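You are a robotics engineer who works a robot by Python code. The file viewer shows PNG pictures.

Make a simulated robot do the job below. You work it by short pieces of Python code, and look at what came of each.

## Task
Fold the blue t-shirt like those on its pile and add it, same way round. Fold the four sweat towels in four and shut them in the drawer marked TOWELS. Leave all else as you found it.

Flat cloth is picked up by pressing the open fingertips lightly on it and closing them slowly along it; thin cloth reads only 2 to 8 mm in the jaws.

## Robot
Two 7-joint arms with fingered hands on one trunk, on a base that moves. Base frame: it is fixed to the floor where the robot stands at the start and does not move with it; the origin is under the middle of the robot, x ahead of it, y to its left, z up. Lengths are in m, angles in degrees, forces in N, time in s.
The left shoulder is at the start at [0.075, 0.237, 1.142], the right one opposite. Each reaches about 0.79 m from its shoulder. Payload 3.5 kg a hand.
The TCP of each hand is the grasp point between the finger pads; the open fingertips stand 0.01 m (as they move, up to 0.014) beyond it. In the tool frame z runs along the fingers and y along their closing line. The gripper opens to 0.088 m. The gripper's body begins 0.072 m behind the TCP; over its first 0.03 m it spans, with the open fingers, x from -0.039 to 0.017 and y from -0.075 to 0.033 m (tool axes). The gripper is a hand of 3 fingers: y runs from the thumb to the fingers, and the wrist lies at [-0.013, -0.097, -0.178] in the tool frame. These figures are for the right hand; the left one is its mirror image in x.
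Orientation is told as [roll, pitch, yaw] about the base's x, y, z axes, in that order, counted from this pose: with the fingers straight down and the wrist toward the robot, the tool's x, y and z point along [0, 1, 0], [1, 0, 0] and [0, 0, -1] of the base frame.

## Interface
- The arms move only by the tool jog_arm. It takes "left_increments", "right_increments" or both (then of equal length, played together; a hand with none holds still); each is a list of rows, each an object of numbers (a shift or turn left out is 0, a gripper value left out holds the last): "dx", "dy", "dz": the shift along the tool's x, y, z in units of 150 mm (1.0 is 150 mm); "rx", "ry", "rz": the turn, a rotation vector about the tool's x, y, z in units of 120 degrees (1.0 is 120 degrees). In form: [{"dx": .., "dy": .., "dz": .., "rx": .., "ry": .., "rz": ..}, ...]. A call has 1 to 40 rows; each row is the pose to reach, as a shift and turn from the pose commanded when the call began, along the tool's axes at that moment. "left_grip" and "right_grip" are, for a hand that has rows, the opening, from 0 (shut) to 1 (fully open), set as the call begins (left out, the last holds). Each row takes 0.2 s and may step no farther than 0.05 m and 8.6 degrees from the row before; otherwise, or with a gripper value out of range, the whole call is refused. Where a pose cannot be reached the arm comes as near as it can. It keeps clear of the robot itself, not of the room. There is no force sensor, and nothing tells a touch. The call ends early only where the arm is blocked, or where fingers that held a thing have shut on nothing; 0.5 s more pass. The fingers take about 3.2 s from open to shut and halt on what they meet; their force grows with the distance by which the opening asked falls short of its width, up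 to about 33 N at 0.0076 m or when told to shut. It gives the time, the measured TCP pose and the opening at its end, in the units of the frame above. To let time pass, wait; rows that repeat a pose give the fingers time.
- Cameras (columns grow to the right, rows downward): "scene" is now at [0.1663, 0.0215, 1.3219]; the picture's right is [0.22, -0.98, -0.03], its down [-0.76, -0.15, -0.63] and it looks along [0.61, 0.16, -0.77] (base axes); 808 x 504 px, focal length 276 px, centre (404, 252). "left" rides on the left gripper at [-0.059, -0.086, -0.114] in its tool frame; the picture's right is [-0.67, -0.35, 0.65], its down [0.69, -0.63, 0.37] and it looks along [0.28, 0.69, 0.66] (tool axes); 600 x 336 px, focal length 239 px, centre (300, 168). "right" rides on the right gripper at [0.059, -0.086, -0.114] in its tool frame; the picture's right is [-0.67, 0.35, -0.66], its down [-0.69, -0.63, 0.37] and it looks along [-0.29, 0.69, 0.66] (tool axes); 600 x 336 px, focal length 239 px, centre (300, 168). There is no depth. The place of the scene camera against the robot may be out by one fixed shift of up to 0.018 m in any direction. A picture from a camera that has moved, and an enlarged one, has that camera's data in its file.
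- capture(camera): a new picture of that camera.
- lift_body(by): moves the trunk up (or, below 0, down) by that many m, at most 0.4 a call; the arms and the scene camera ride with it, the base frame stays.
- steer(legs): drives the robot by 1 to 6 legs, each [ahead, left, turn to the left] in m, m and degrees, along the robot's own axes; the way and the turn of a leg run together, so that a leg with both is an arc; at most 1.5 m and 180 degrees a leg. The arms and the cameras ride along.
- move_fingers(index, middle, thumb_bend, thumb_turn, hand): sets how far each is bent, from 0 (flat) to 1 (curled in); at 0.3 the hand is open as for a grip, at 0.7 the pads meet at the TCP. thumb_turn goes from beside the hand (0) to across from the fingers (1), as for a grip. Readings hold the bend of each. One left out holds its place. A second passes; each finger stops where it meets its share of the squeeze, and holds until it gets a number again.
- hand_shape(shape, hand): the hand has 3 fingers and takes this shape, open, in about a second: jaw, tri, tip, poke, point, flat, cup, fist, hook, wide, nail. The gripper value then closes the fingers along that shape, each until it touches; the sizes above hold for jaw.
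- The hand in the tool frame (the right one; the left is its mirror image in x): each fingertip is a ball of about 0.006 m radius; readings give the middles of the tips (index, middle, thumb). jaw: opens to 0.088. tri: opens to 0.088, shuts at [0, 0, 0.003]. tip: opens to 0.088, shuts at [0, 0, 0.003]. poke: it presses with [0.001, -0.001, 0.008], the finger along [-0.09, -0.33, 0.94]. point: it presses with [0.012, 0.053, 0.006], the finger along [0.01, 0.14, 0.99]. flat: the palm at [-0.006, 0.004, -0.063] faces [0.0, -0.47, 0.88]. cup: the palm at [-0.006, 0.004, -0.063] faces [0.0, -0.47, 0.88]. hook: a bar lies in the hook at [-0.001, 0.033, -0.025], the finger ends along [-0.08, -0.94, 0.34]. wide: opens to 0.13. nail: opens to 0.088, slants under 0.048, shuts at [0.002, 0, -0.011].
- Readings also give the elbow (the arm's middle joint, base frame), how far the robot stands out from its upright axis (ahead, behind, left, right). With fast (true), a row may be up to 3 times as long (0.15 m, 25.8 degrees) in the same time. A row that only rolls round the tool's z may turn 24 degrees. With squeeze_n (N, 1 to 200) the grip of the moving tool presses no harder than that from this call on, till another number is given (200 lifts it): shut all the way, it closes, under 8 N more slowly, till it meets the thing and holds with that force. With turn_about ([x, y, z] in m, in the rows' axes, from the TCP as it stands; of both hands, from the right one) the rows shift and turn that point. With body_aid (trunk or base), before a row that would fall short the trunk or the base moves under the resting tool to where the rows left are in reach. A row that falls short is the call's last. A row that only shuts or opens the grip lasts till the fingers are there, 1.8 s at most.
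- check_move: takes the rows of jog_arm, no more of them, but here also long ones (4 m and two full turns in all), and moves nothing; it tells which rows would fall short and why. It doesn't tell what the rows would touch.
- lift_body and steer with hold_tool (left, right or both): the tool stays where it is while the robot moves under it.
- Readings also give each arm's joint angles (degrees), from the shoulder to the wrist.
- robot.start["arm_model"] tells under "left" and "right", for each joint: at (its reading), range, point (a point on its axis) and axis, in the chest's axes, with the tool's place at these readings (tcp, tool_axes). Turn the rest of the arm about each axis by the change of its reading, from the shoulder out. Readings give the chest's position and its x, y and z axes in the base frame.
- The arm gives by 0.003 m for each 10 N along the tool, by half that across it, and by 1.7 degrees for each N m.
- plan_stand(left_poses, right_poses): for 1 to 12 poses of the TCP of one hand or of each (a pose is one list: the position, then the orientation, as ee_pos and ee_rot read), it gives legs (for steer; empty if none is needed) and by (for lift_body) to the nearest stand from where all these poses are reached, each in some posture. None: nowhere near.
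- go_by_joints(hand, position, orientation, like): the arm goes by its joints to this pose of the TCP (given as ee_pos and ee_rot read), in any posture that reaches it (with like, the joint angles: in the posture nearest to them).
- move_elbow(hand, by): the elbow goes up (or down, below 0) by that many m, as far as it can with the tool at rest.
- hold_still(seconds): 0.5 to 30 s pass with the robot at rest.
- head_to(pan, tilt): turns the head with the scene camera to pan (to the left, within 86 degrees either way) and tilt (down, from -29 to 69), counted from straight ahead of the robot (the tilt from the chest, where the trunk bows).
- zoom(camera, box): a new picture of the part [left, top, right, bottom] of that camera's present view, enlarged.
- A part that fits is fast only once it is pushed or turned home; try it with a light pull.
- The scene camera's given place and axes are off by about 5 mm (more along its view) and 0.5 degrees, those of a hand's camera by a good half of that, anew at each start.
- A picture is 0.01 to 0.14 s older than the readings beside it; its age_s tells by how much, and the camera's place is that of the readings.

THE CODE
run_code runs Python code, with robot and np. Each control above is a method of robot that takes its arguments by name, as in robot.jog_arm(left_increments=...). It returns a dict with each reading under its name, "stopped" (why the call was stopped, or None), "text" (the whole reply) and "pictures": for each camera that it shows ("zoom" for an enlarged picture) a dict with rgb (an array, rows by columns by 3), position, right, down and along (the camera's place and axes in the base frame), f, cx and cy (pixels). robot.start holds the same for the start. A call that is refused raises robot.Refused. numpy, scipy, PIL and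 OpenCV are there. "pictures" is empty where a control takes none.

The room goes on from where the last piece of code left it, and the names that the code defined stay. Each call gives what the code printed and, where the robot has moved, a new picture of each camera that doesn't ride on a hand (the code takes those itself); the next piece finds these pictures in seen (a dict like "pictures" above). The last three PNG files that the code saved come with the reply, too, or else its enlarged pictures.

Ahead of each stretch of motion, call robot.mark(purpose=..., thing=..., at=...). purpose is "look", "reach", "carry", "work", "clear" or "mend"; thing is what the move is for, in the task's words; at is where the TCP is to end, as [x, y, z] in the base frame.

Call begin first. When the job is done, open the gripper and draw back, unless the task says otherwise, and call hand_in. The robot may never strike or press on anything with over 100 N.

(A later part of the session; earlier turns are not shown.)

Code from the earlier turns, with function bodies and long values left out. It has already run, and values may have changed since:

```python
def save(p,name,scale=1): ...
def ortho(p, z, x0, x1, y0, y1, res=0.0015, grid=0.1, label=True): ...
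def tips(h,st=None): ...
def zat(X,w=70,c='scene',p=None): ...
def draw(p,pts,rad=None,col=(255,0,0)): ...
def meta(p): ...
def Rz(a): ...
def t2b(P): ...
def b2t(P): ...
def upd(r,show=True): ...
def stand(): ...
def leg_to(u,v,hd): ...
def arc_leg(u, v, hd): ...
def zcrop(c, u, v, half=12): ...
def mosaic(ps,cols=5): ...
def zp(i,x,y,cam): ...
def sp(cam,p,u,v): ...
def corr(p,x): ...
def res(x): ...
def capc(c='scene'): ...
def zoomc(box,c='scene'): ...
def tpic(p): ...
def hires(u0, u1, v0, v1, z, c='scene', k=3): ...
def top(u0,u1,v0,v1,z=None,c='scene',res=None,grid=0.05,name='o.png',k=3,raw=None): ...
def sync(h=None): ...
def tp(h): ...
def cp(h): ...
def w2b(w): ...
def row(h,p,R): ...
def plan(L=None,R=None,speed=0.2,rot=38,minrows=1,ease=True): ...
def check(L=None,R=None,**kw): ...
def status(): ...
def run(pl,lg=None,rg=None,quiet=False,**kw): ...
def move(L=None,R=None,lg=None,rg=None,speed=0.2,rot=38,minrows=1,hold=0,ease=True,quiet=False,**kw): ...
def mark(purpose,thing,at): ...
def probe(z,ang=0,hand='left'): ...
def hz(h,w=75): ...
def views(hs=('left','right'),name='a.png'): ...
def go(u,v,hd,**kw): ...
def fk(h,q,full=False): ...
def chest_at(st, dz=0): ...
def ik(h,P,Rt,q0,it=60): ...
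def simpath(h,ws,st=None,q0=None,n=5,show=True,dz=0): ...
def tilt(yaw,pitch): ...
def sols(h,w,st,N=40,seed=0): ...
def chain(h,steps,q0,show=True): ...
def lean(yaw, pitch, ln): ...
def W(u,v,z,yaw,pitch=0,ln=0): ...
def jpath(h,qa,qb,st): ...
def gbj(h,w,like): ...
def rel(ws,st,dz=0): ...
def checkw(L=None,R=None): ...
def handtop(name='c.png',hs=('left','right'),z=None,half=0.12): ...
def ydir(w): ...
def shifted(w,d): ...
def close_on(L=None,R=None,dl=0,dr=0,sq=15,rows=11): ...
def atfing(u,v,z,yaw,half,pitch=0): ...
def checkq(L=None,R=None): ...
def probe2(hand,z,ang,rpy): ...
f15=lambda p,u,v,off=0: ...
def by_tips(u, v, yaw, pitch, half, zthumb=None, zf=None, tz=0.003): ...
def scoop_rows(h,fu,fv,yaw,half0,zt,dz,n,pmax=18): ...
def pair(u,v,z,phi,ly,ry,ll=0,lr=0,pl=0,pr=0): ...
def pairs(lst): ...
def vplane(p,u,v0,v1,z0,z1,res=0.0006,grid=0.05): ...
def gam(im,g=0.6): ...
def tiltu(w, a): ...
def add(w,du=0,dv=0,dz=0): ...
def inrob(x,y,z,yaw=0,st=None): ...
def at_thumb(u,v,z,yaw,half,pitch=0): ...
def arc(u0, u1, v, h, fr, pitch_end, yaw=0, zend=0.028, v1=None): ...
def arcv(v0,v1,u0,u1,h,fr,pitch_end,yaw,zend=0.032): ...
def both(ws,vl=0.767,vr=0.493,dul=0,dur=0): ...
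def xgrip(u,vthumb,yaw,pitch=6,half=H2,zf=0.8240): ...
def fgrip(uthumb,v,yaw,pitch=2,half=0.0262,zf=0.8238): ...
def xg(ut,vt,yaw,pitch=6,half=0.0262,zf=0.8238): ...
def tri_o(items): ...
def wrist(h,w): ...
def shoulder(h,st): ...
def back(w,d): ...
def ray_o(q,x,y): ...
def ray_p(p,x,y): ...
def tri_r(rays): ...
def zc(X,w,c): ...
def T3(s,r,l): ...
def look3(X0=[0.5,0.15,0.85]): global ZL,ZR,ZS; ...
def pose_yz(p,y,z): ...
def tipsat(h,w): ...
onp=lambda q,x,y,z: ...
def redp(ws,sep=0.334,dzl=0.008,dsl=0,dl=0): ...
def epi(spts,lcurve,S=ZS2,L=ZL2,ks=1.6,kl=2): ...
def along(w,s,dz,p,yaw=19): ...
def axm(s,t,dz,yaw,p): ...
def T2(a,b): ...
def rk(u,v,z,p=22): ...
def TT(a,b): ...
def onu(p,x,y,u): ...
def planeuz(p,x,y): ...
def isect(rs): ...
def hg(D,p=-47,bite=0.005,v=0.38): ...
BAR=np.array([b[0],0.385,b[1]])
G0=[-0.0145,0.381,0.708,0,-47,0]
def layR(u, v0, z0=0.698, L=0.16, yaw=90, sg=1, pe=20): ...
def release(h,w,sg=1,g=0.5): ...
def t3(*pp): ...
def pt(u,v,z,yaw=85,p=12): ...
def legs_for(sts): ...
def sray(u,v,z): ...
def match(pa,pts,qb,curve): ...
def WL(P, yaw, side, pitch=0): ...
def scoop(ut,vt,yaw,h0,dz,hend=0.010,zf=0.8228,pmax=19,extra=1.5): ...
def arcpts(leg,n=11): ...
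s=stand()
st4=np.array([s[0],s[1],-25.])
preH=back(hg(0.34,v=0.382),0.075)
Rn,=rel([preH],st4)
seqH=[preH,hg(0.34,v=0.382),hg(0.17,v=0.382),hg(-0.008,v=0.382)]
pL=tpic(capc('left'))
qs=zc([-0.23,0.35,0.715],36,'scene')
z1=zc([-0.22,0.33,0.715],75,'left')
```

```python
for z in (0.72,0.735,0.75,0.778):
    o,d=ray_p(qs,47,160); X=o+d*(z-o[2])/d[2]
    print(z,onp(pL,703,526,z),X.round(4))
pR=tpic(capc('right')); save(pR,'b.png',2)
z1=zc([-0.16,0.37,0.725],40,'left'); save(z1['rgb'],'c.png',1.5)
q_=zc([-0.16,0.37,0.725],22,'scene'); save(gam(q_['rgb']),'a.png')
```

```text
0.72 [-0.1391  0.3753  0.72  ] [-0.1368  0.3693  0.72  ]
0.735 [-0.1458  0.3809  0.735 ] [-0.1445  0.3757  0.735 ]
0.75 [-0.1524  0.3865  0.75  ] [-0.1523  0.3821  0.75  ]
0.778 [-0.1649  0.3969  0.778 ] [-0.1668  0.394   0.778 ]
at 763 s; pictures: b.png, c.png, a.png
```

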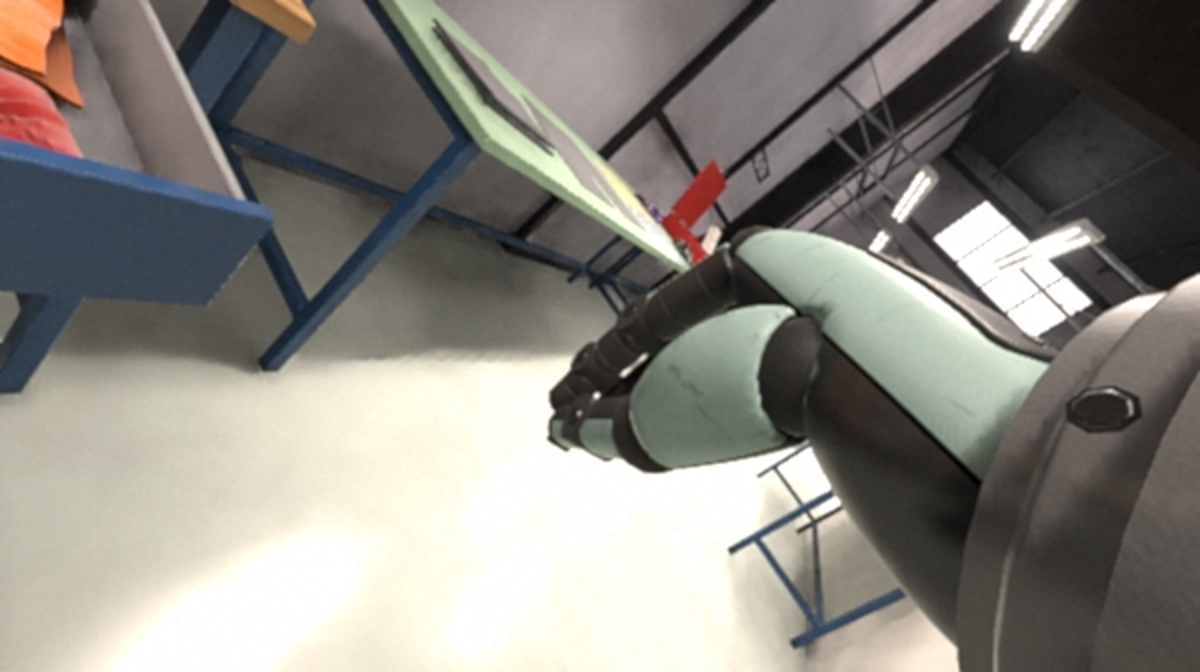

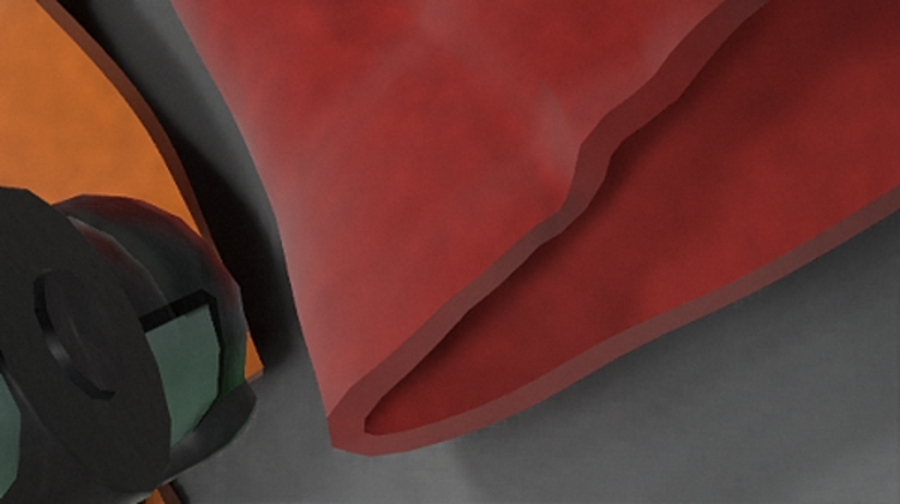

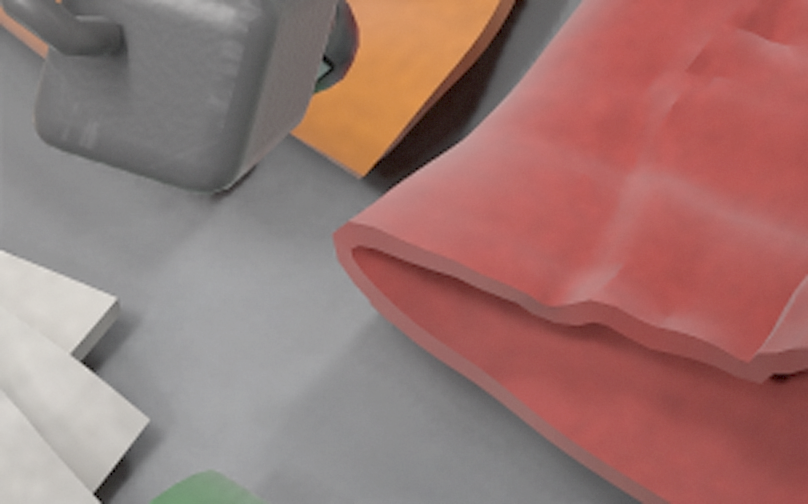

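```python
mark('reach','drawer marked TOWELS',hg(0.34,v=0.382))
ok=check(None,[Rn])
if ok:
    move(R=[Rn],rg=0.6,speed=0.22)
    r=upd(robot.steer(legs=legs_for([st4]))); sync(); status(); print(r['stopped'])
    pR=tpic(capc('right')); save(pR,'b.png',2)
    top(-0.45,0.15,0.08,0.72,z=0.715,name='o.png')
    print(b2t(tips('right')).round(4))
```

```text
8 rows: every row is in reach
left at [ -0.204    0.4003   0.8899   0.       0.2    -88.    ] err mm [ 1.   0.3 -0.1] w 0.0412 elbow [-0.019  0.724  1.037] [54.5, 56.6, -48.3, 121.5, 70.6, -86.4, 73.0]
right at [ -0.6917   0.3982   0.7658   0.2    -47.     -39.6   ] err mm [1.  1.  0.3] w 0.0508 elbow [-1.004  0.526  1.061] [-9.6, 80.3, -58.6, 116.5, -91.1, -66.4, 170.8]
t 764.9 stand [ -0.5317   0.7778 -64.6   ] chest [-0.5271  0.7636  1.138 ] [-0.214, 0.241]
left at [ -0.0372   0.7018   0.8899   0.       0.2    -48.    ] err mm [0. 0. 0.] w 0.0412 elbow [-0.103  1.068  1.037] [54.4, 56.6, -48.2, 121.5, 70.6, -86.3, 73.0]
right at [ -0.409    0.3865   0.7662   0.1    -47.       0.4   ] err mm [0. 0. 0.] w 0.0508 elbow [-0.731  0.284  1.061] [-9.5, 80.3, -58.6, 116.6, -91.0, -66.3, 170.7]
t 767.0 stand [ -0.5356   0.7826 -24.7   ] chest [-0.518   0.7725  1.1379] [-0.215, 0.239]
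None
[[-0.3844  0.3914  0.7881]
 [-0.3851  0.3771  0.787 ]
 [-0.4302  0.3865  0.7404]]
at 767 s; pictures: scene, b.png, o.png
```

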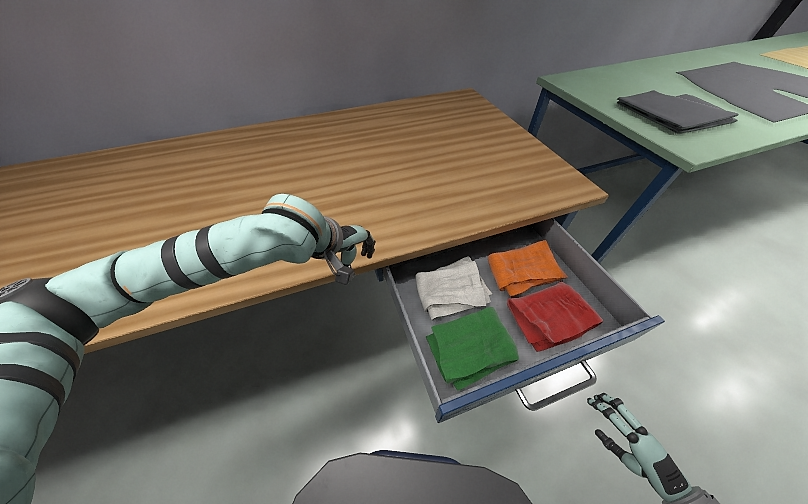

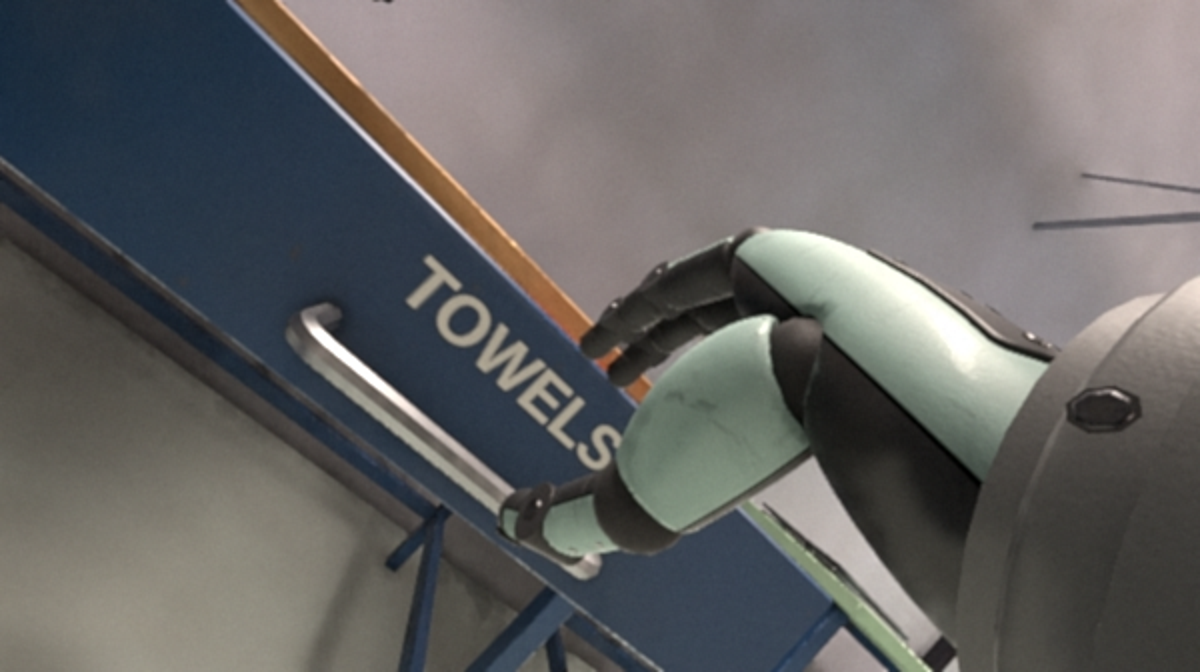

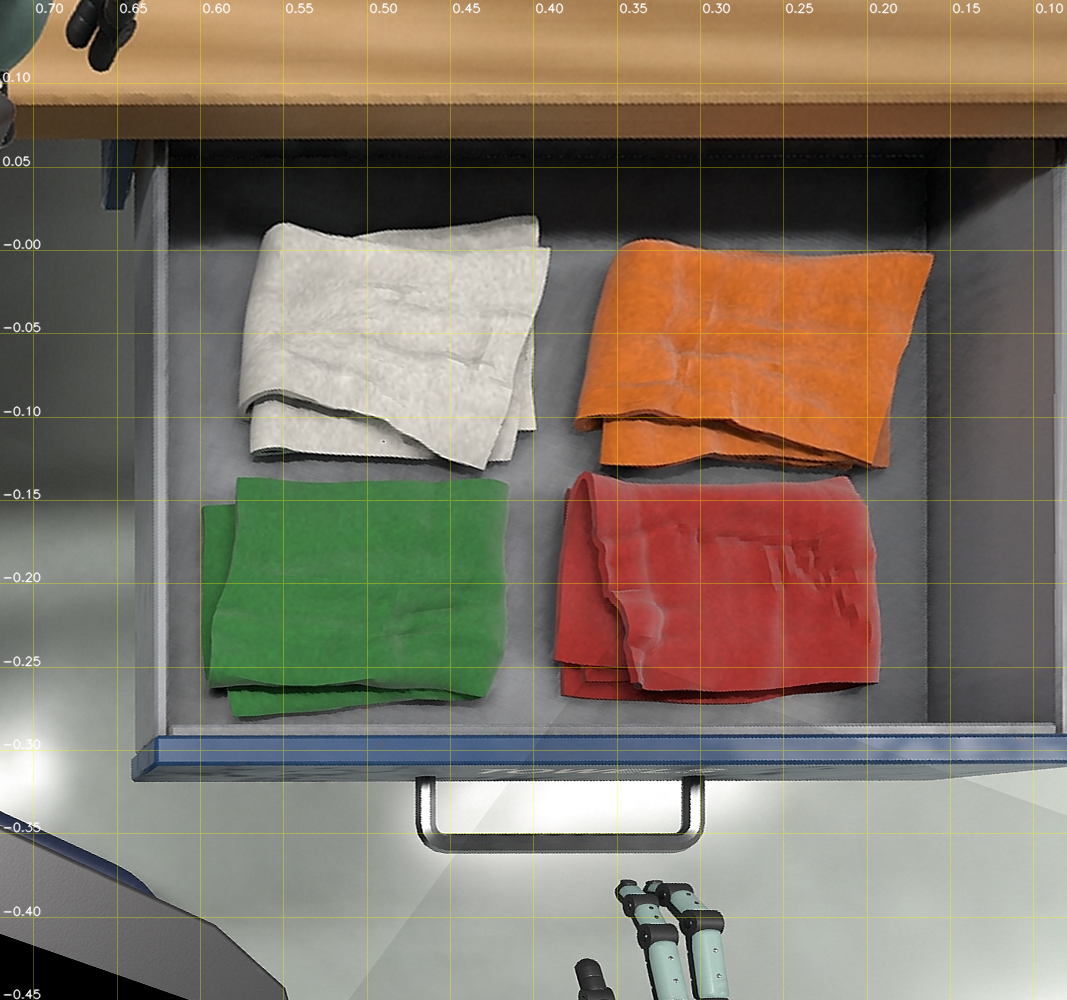

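```python
ps=tpic(capc('scene'))
for xy in [(350,375),(400,415),(470,478)]:
    o,d=ray_p(pR,xy[0]/2,xy[1]/2); print([(o+d*(u-o[0])/d[0]).round(4) for u in (-0.356,-0.362)])
print(tri_r([ray_p(pR,330/2,317/2),sray(-0.317,0.465,0.715)]), ps['position'])
print(np.round(hg(0.336),4))
```

```text
[array([-0.356 ,  0.4455,  0.7146]), array([-0.362 ,  0.4454,  0.7167])]
[array([-0.356 ,  0.4213,  0.7148]), array([-0.362 ,  0.4219,  0.7168])]
[array([-0.356 ,  0.3821,  0.7127]), array([-0.362 ,  0.384 ,  0.7149])]
(array([-0.3177,  0.4679,  0.7166]), [0.0021, 0.0021]) [-0.3721  0.7181  1.3257]
[ -0.3543   0.38     0.7144   0.     -47.       0.    ]
at 767 s; pictures: none, as the robot has not moved
```

```python
gH=[-0.3555,0.385,0.712,0,-47,0]
move(R=[gH],rg=0.42,speed=0.1,quiet=True)
print(b2t(tips('right')).round(4))
move(R=[gH],rg=0,minrows=6,ease=False,squeeze_n=25)
print(b2t(tips('right')).round(4))
pR=tpic(capc('right')); save(pR,'b.png',2)
save(gam(zc([-0.35,0.385,0.72],45,'scene')['rgb']),'a.png')
```

```text
[[-0.3373  0.3898  0.7276]
 [-0.3369  0.3752  0.7273]
 [-0.3706  0.3848  0.6917]]
left at [ -0.0368   0.7009   0.8897  -0.       0.3    -48.1   ] err mm [ 0.4 -0.9 -0.2] w 0.0412 elbow [-0.103  1.069  1.037] [54.5, 56.7, -48.2, 121.8, 70.6, -86.5, 73.2]
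right at [ -0.3533   0.3842   0.7084   0.4    -47.      -0.3   ] err mm [ 2.2 -0.8 -3.6] w 0.0065 elbow [-0.704  0.298  0.993] [0.1, 67.3, -60.5, 103.5, -93.6, -59.0, 169.9]
t 772.3 stand [ -0.5356   0.7826 -24.7   ] chest [-0.5168  0.7709  1.1379] [-0.215, 0.239]
[[-0.3472  0.3881  0.7127]
 [-0.3472  0.3757  0.7125]
 [-0.3549  0.3836  0.7047]]
at 772 s; pictures: scene, b.png, a.png
```

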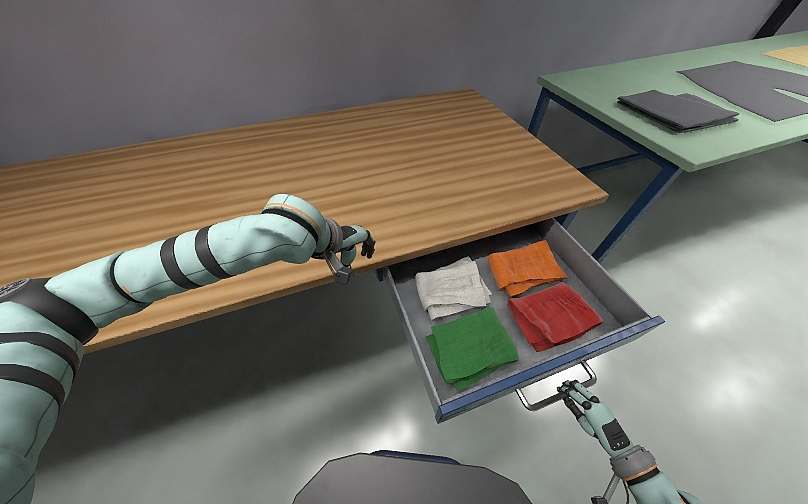

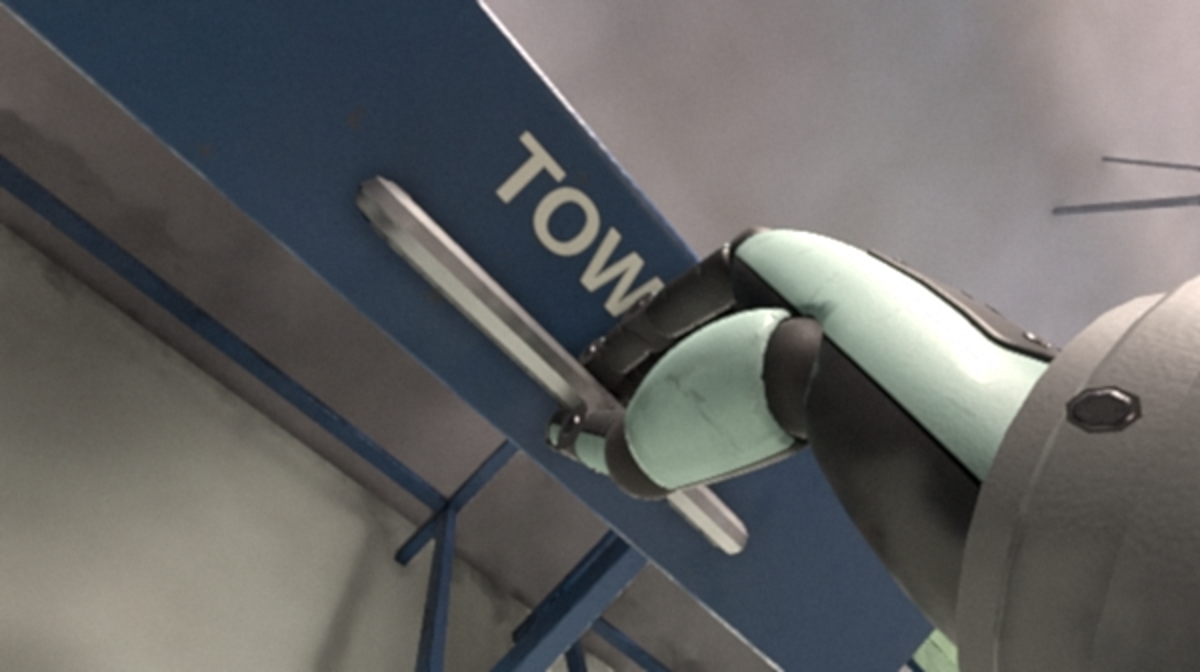

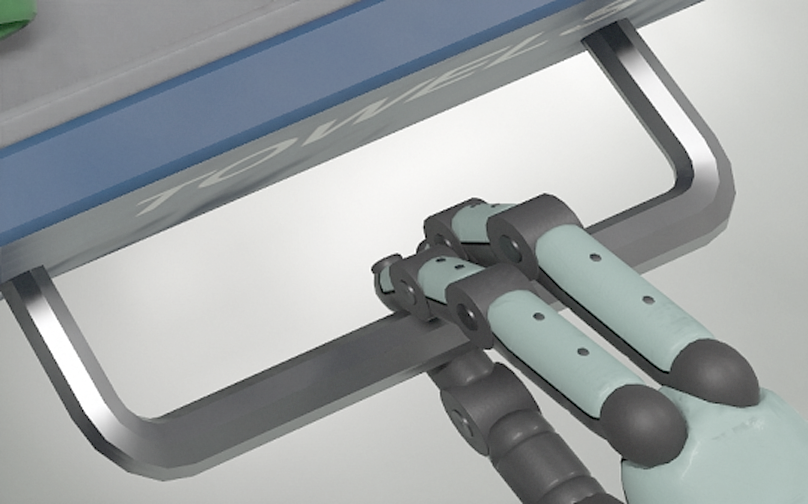

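```python
w1=[-0.029,0.384,0.709,0,-47,0]
mark('work','drawer marked TOWELS',[-0.0145,0.384,0.709])
if check(None,[w1],speed=0.1):
    r=move(R=[w1],speed=0.1); print(r['stopped'])
    pR=tpic(capc('right')); save(pR,'b.png',2)
    save(gam(zc([0.0,0.42,0.74],90,'scene')['rgb']),'a.png',1.4)
```

```text
18 rows: every row is in reach
left at [ -0.0373   0.7012   0.89     0.       0.2    -48.1   ] err mm [-0.2 -0.6  0.1] w 0.0412 elbow [-0.103  1.069  1.037] [54.4, 56.7, -48.2, 121.8, 70.6, -86.5, 73.2]
right at [ -0.0333   0.384    0.7038   0.     -47.1     -0.1   ] err mm [-4.3  0.  -5.2] w 0.0099 elbow [-0.465  0.349  0.923] [41.5, 34.3, -63.4, 61.4, -91.3, -33.3, 166.8]
t 776.4 stand [ -0.5356   0.7826 -24.7   ] chest [-0.517   0.7713  1.1381] [-0.215, 0.239]
None
at 779 s; pictures: scene, b.png, a.png
```

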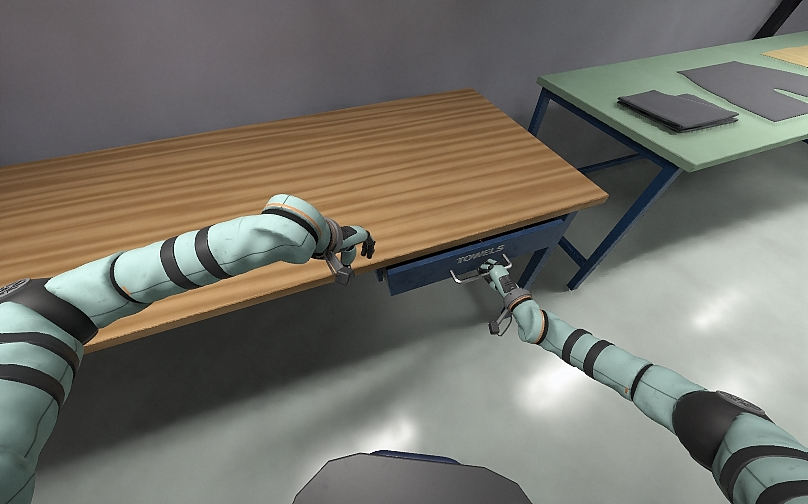

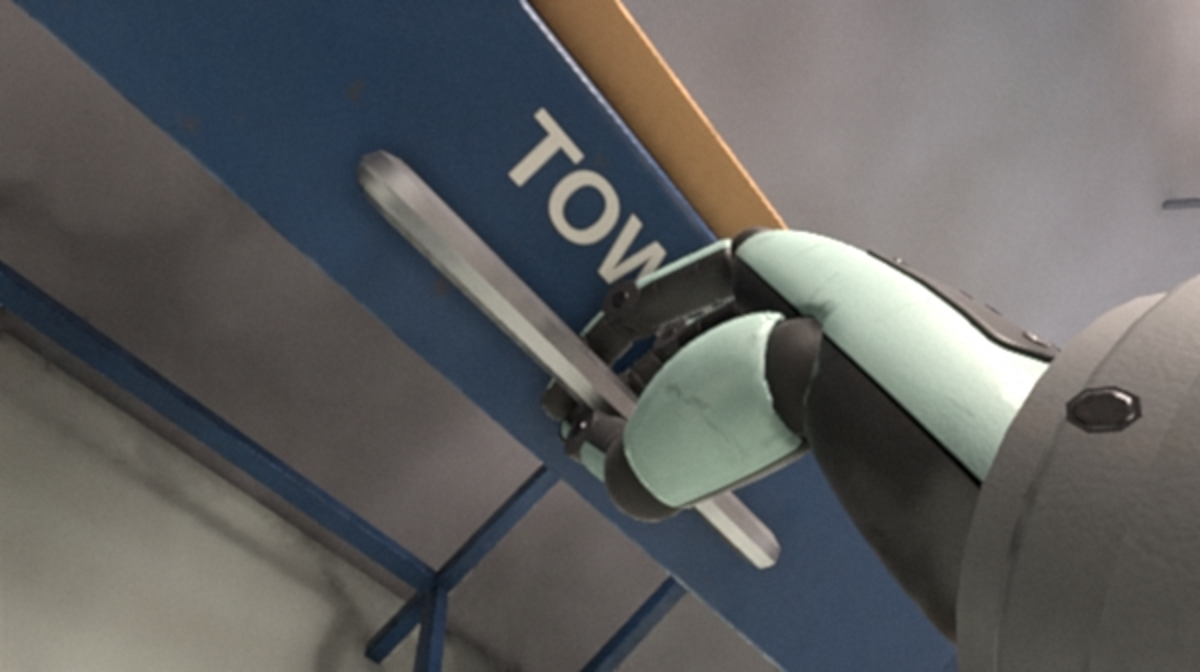

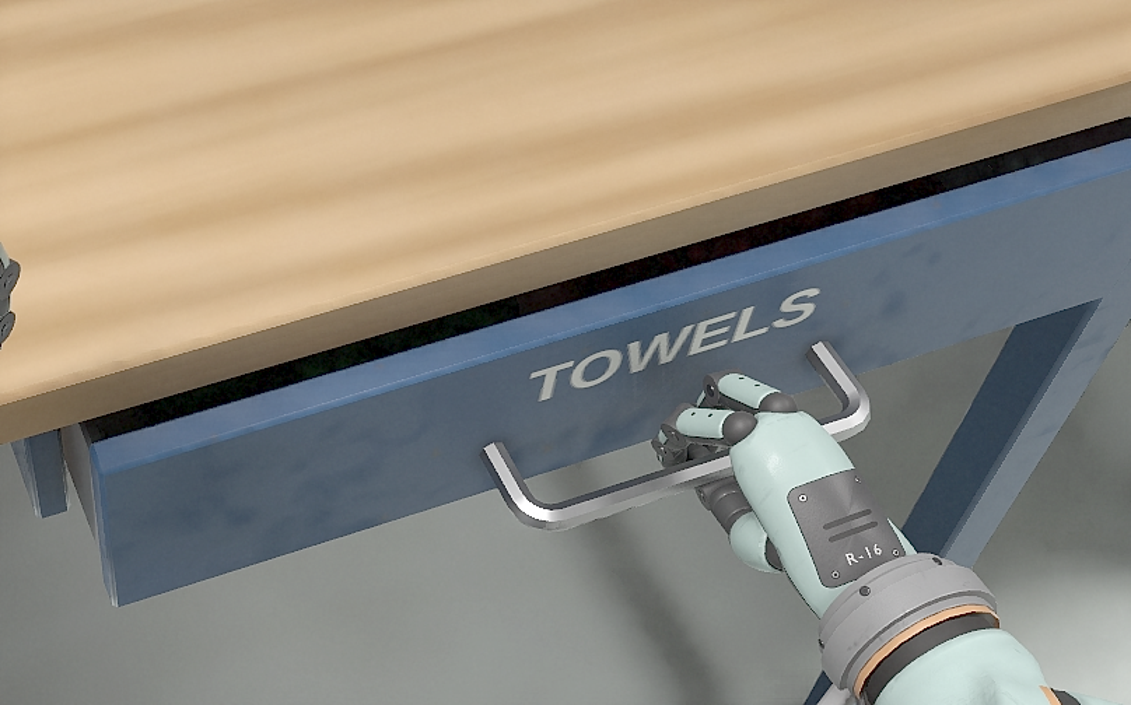

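```python
def face():
    q=zc([0.0,0.42,0.74],90,'scene'); return q
qf=face()
def atz(q,x,y,z):
    o,d=ray_p(q,x,y); return (o+d*(z-o[2])/d[2]).round(4)
print('post',atz(qf,493/1.4,446/1.4,0.715),atz(qf,818/1.4,345/1.4,0.715),'corner',atz(qf,116/1.4,605/1.4,0.688))
print(b2t(tips('right')).round(4))
print(checkq(None,[[0.012,0.384,0.706,0,-47,0]]))
```

```text
post [-0.0063  0.4638  0.715 ] [-0.0058  0.3031  0.715 ] corner [-0.0102  0.637   0.688 ]
[[-0.0346  0.3919  0.7055]
 [-0.0335  0.375   0.7056]
 [-0.0376  0.3833  0.7031]]
right hand would fall short: row 1 (row 1: joint 7 at its end (1 is at the shoulder); short by 0.018 m and 0.0 degrees; anoth
at 783 s; pictures: scene, 2360_zoom.png
```

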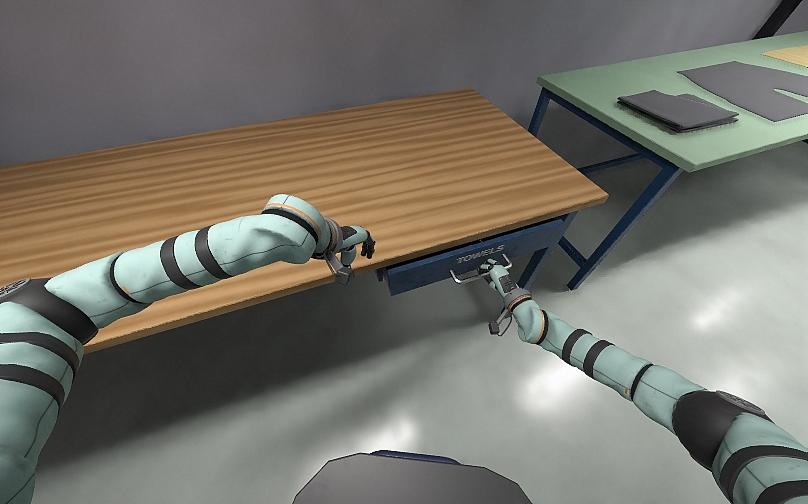

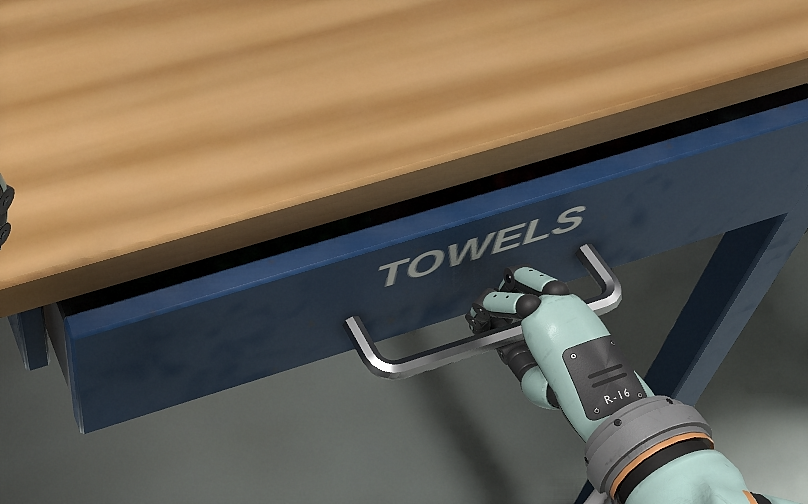

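```python
for pit in (-40,-47,-54,-60):
    for yaw in (0,-6,6):
        print(pit,yaw,checkq(None,[[-0.012,0.384,0.706,0,(pit-47)/2,yaw/2],[0.008,0.384,0.706,0,pit,yaw]])[:150])
```

```text
-40 0 every row is in reach
-40 -6 every row is in reach
-40 6 right hand would fall short: row 2 (row 2: joint 7 at its end (1 is at the shoulder); short by 0.021 m and 5.0 degrees; anoth
-47 0 right hand would fall short: row 2 (row 2: joint 7 at its end (1 is at the shoulder); short by 0.015 m and 0.0 degrees; anoth
-47 -6 every row is in reach
-47 6 right hand would fall short: row 1, 2 (row 1: joint 7 at its end (1 is at the shoulder); short by 0.009 m and 2.0 degrees; an
-54 0 right hand would fall short: row 1, 2 (row 1: joint 7 at its end (1 is at the shoulder); short by 0.009 m and 2.0 degrees; an
-54 -6 right hand would fall short: row 2 (row 2: joint 7 at its end (1 is at the shoulder); short by 0.013 m and 3.0 degrees; anoth
-54 6 right hand would fall short: row 1, 2 (row 1: joint 7 at its end (1 is at the shoulder); short by 0.012 m and 3.0 degrees; an
-60 0 right hand would fall short: row 1, 2 (row 1: joint 7 at its end (1 is at the shoulder); short by 0.012 m and 4.0 degrees; an
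-60 -6 right hand would fall short: row 1, 2 (row 1: joint 7 at its end (1 is at the shoulder); short by 0.007 m and 3.0 degrees; an
-60 6 right hand would fall short: row 1, 2 (row 1: joint 7 at its end (1 is at the shoulder); short by 0.013 m and 6.0 degrees; th
at 790 s; pictures: scene
```

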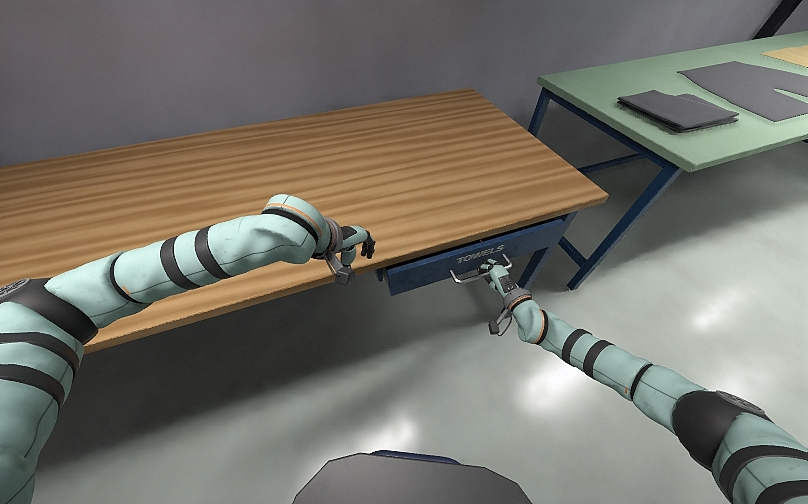

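```python
w2=[0.000,0.384,0.706,0,-47,-6]
if check(None,[w2],speed=0.035):
    r=move(R=[w2],speed=0.035); print(r['stopped'])
    qf=face(); save(gam(qf['rgb']),'a.png',1.4)
    pR=tpic(capc('right')); save(pR,'b.png',2)
```

```text
6 rows: every row is in reach
left at [ -0.0369   0.7005   0.8896   0.1      0.3    -48.1   ] err mm [ 0.3 -1.3 -0.3] w 0.0412 elbow [-0.103  1.069  1.037] [54.4, 56.7, -48.2, 121.9, 70.6, -86.5, 73.3]
right at [ -0.0044   0.3824   0.6997   0.1    -47.3     -5.8   ] err mm [-4.4 -1.6 -6.3] w 0.0077 elbow [-0.441  0.375  0.914] [43.2, 27.3, -59.5, 53.5, -87.3, -33.5, 161.2]
t 794.5 stand [ -0.5356   0.7826 -24.7   ] chest [-0.5163  0.7702  1.1379] [-0.215, 0.239]
None
at 794 s; pictures: scene, a.png, b.png
```

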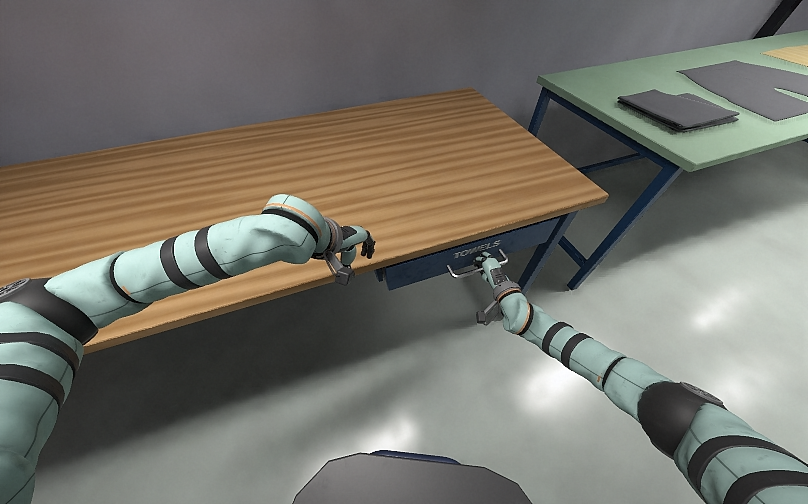

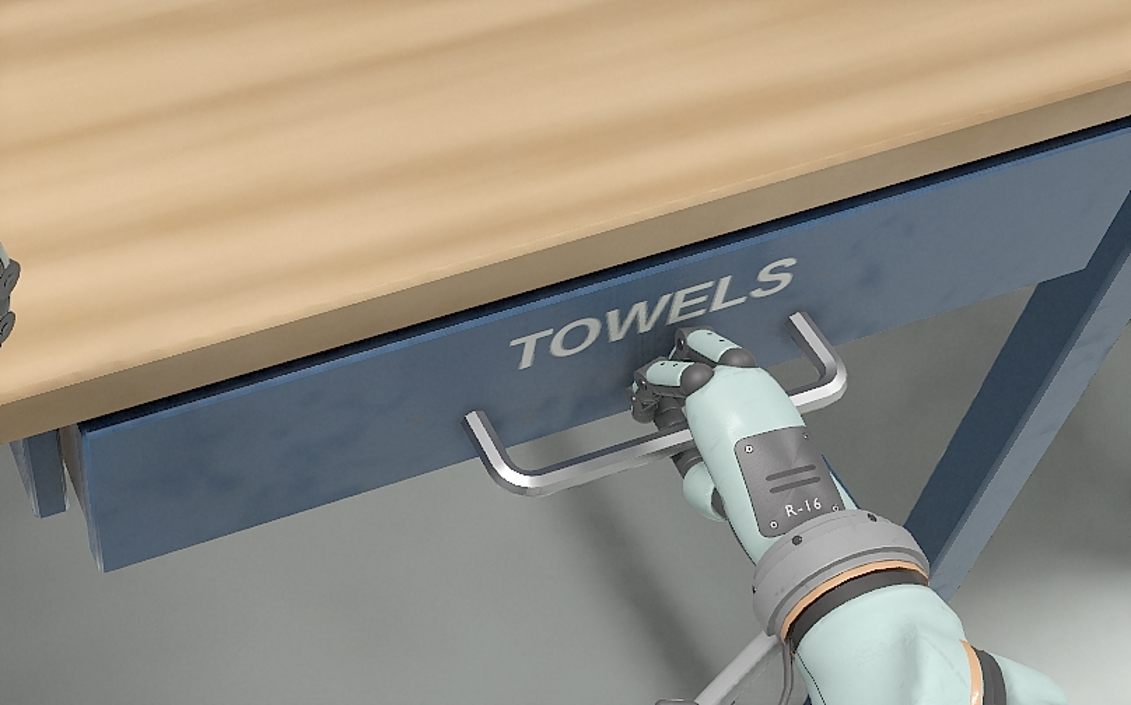

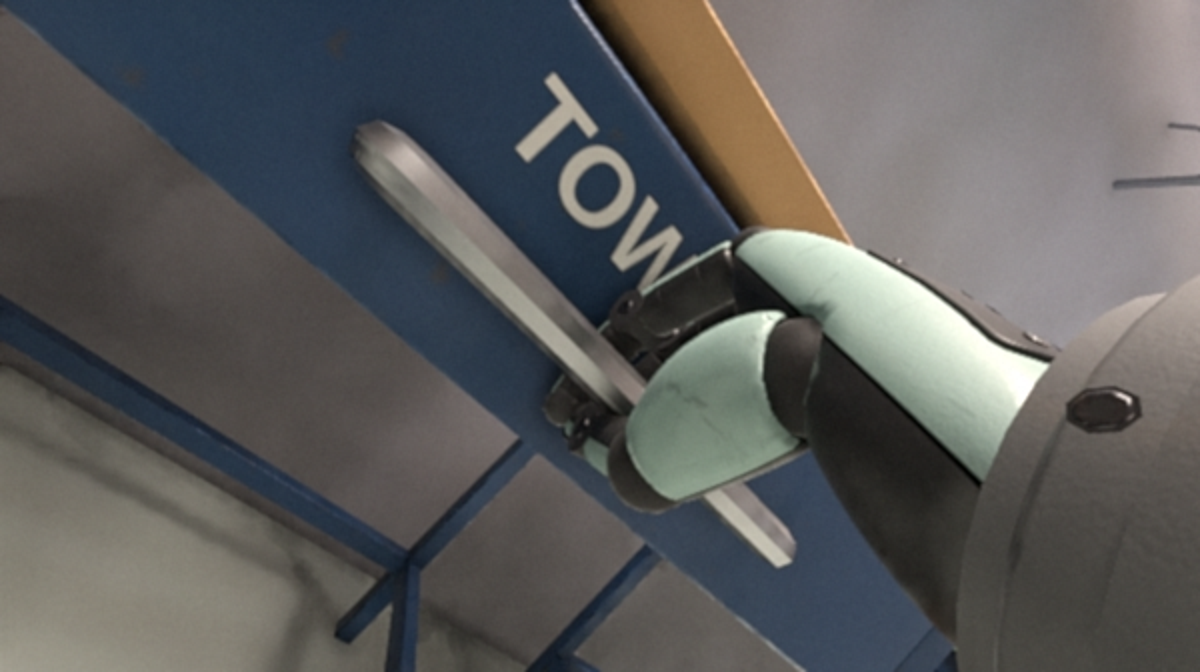

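```python
print('post',atz(qf,473/1.4,414/1.4,0.715),atz(qf,798/1.4,314/1.4,0.715),'corner',atz(qf,104/1.4,572/1.4,0.688))
w3=[0.011,0.383,0.703,0,-47,-7]
if check(None,[w3],speed=0.02):
    r=move(R=[w3],speed=0.02); print(r['stopped'])
    qf2=face(); save(gam(qf2['rgb']),'a.png',1.4)
```

```text
post [0.0119 0.4643 0.715 ] [0.0126 0.3018 0.715 ] corner [0.0068 0.6363 0.688 ]
5 rows: every row is in reach
left at [ -0.0371   0.701    0.8898  -0.       0.3    -48.1   ] err mm [ 0.  -0.8 -0.1] w 0.0412 elbow [-0.103  1.069  1.037] [54.4, 56.7, -48.3, 121.9, 70.5, -86.5, 73.2]
right at [  0.0063   0.3824   0.6979   0.1    -47.4     -6.8   ] err mm [-4.7 -0.6 -5.1] w 0.0053 elbow [-0.428  0.386  0.915] [44.9, 24.7, -59.9, 48.6, -88.1, -34.3, 163.5]
t 795.8 stand [ -0.5356   0.7826 -24.7   ] chest [-0.5168  0.771   1.1381] [-0.215, 0.239]
None
at 796 s; pictures: scene, a.png
```

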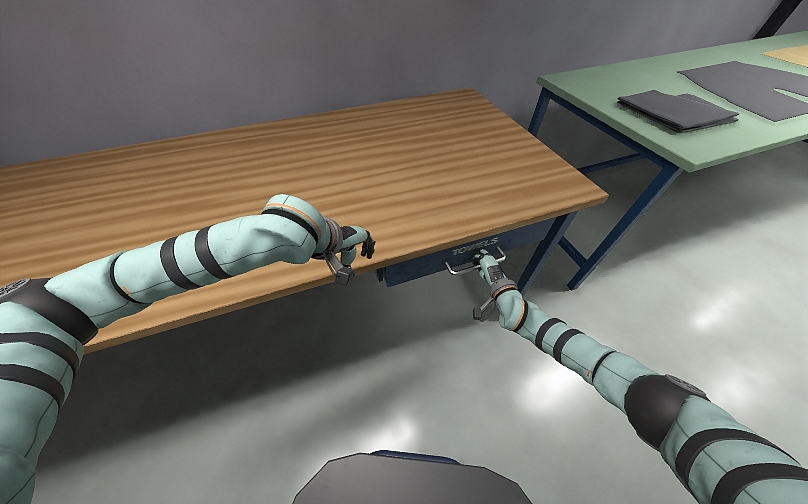

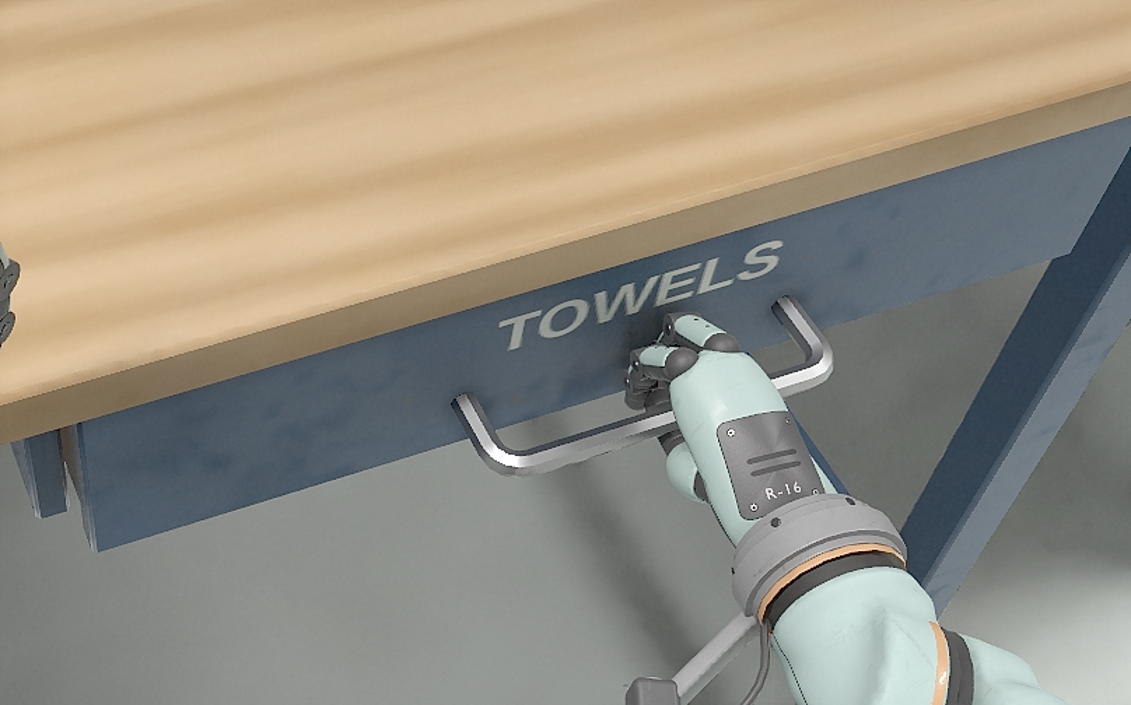

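```python
print('post',atz(qf2,461/1.4,396/1.4,0.715),atz(qf2,784/1.4,297/1.4,0.715),'corner',atz(qf2,97/1.4,551/1.4,0.688))
w4=[0.019,0.383,0.701,0,-47,-9]
if check(None,[w4],speed=0.015):
    r=move(R=[w4],speed=0.015); print(r['stopped'])
    qf3=face(); save(gam(qf3['rgb']),'a.png',1.4)
```

```text
post [0.0228 0.4652 0.715 ] [0.0238 0.3022 0.715 ] corner [0.0179 0.6364 0.688 ]
4 rows: every row is in reach
left at [ -0.0379   0.7013   0.8901   0.1      0.2    -48.1   ] err mm [-0.8 -0.5  0.2] w 0.0412 elbow [-0.103  1.068  1.037] [54.4, 56.6, -48.3, 121.6, 70.5, -86.4, 73.1]
right at [  0.0125   0.382    0.6974   0.2    -47.8     -9.    ] err mm [-6.5 -1.  -3.6] w 0.0047 elbow [-0.419  0.397  0.914] [45.6, 22.2, -58.7, 45.2, -87.2, -35.4, 162.8]
t 797.0 stand [ -0.5357   0.7826 -24.7   ] chest [-0.5186  0.7717  1.1381] [-0.215, 0.239]
None
at 797 s; pictures: scene, a.png
```

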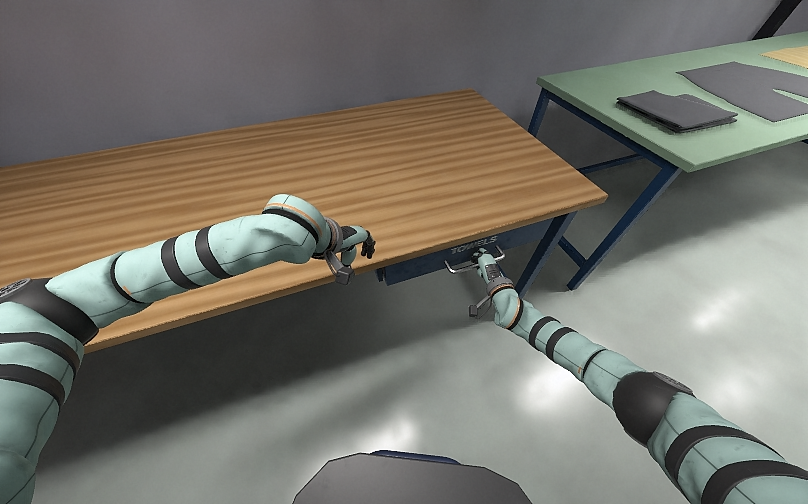

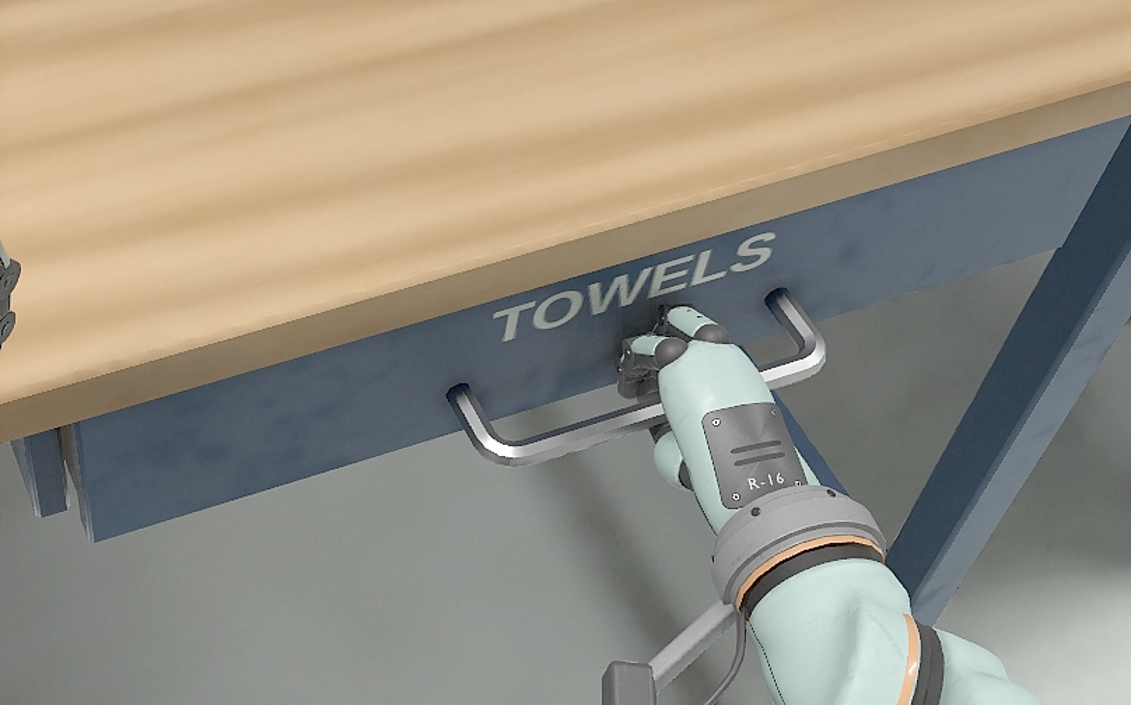

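```python
w5=[0.023,0.383,0.700,0,-47,-10]
if check(None,[w5],speed=0.015):
    r=move(R=[w5],speed=0.015); print(r['stopped'])
    qf4=face(); save(gam(qf4['rgb']),'a.png',1.4)
    def strip(q): 
        # the drawer's lower left corner and edge, laid on the plane z=0.688
        return ortho(q,0.688,-0.02,0.06,0.56,0.68,0.0002,0.01)
    save(np.hstack([strip(qf2),strip(qf3),strip(qf4)]),'b.png')
```

```text
3 rows: every row is in reach
left at [ -0.0386   0.7008   0.8906   0.1      0.2    -48.1   ] err mm [-1.4 -1.   0.7] w 0.0412 elbow [-0.103  1.068  1.037] [54.4, 56.6, -48.3, 121.6, 70.6, -86.4, 73.0]
right at [  0.014    0.3805   0.6971   0.     -48.2    -10.3   ] err mm [-9.  -2.5 -2.9] w 0.0037 elbow [-0.417  0.403  0.912] [45.7, 20.9, -57.8, 43.7, -86.5, -36.2, 161.8]
t 797.8 stand [ -0.5357   0.7826 -24.7   ] chest [-0.5198  0.7714  1.1381] [-0.215, 0.239]
None
at 798 s; pictures: scene, a.png, b.png
```

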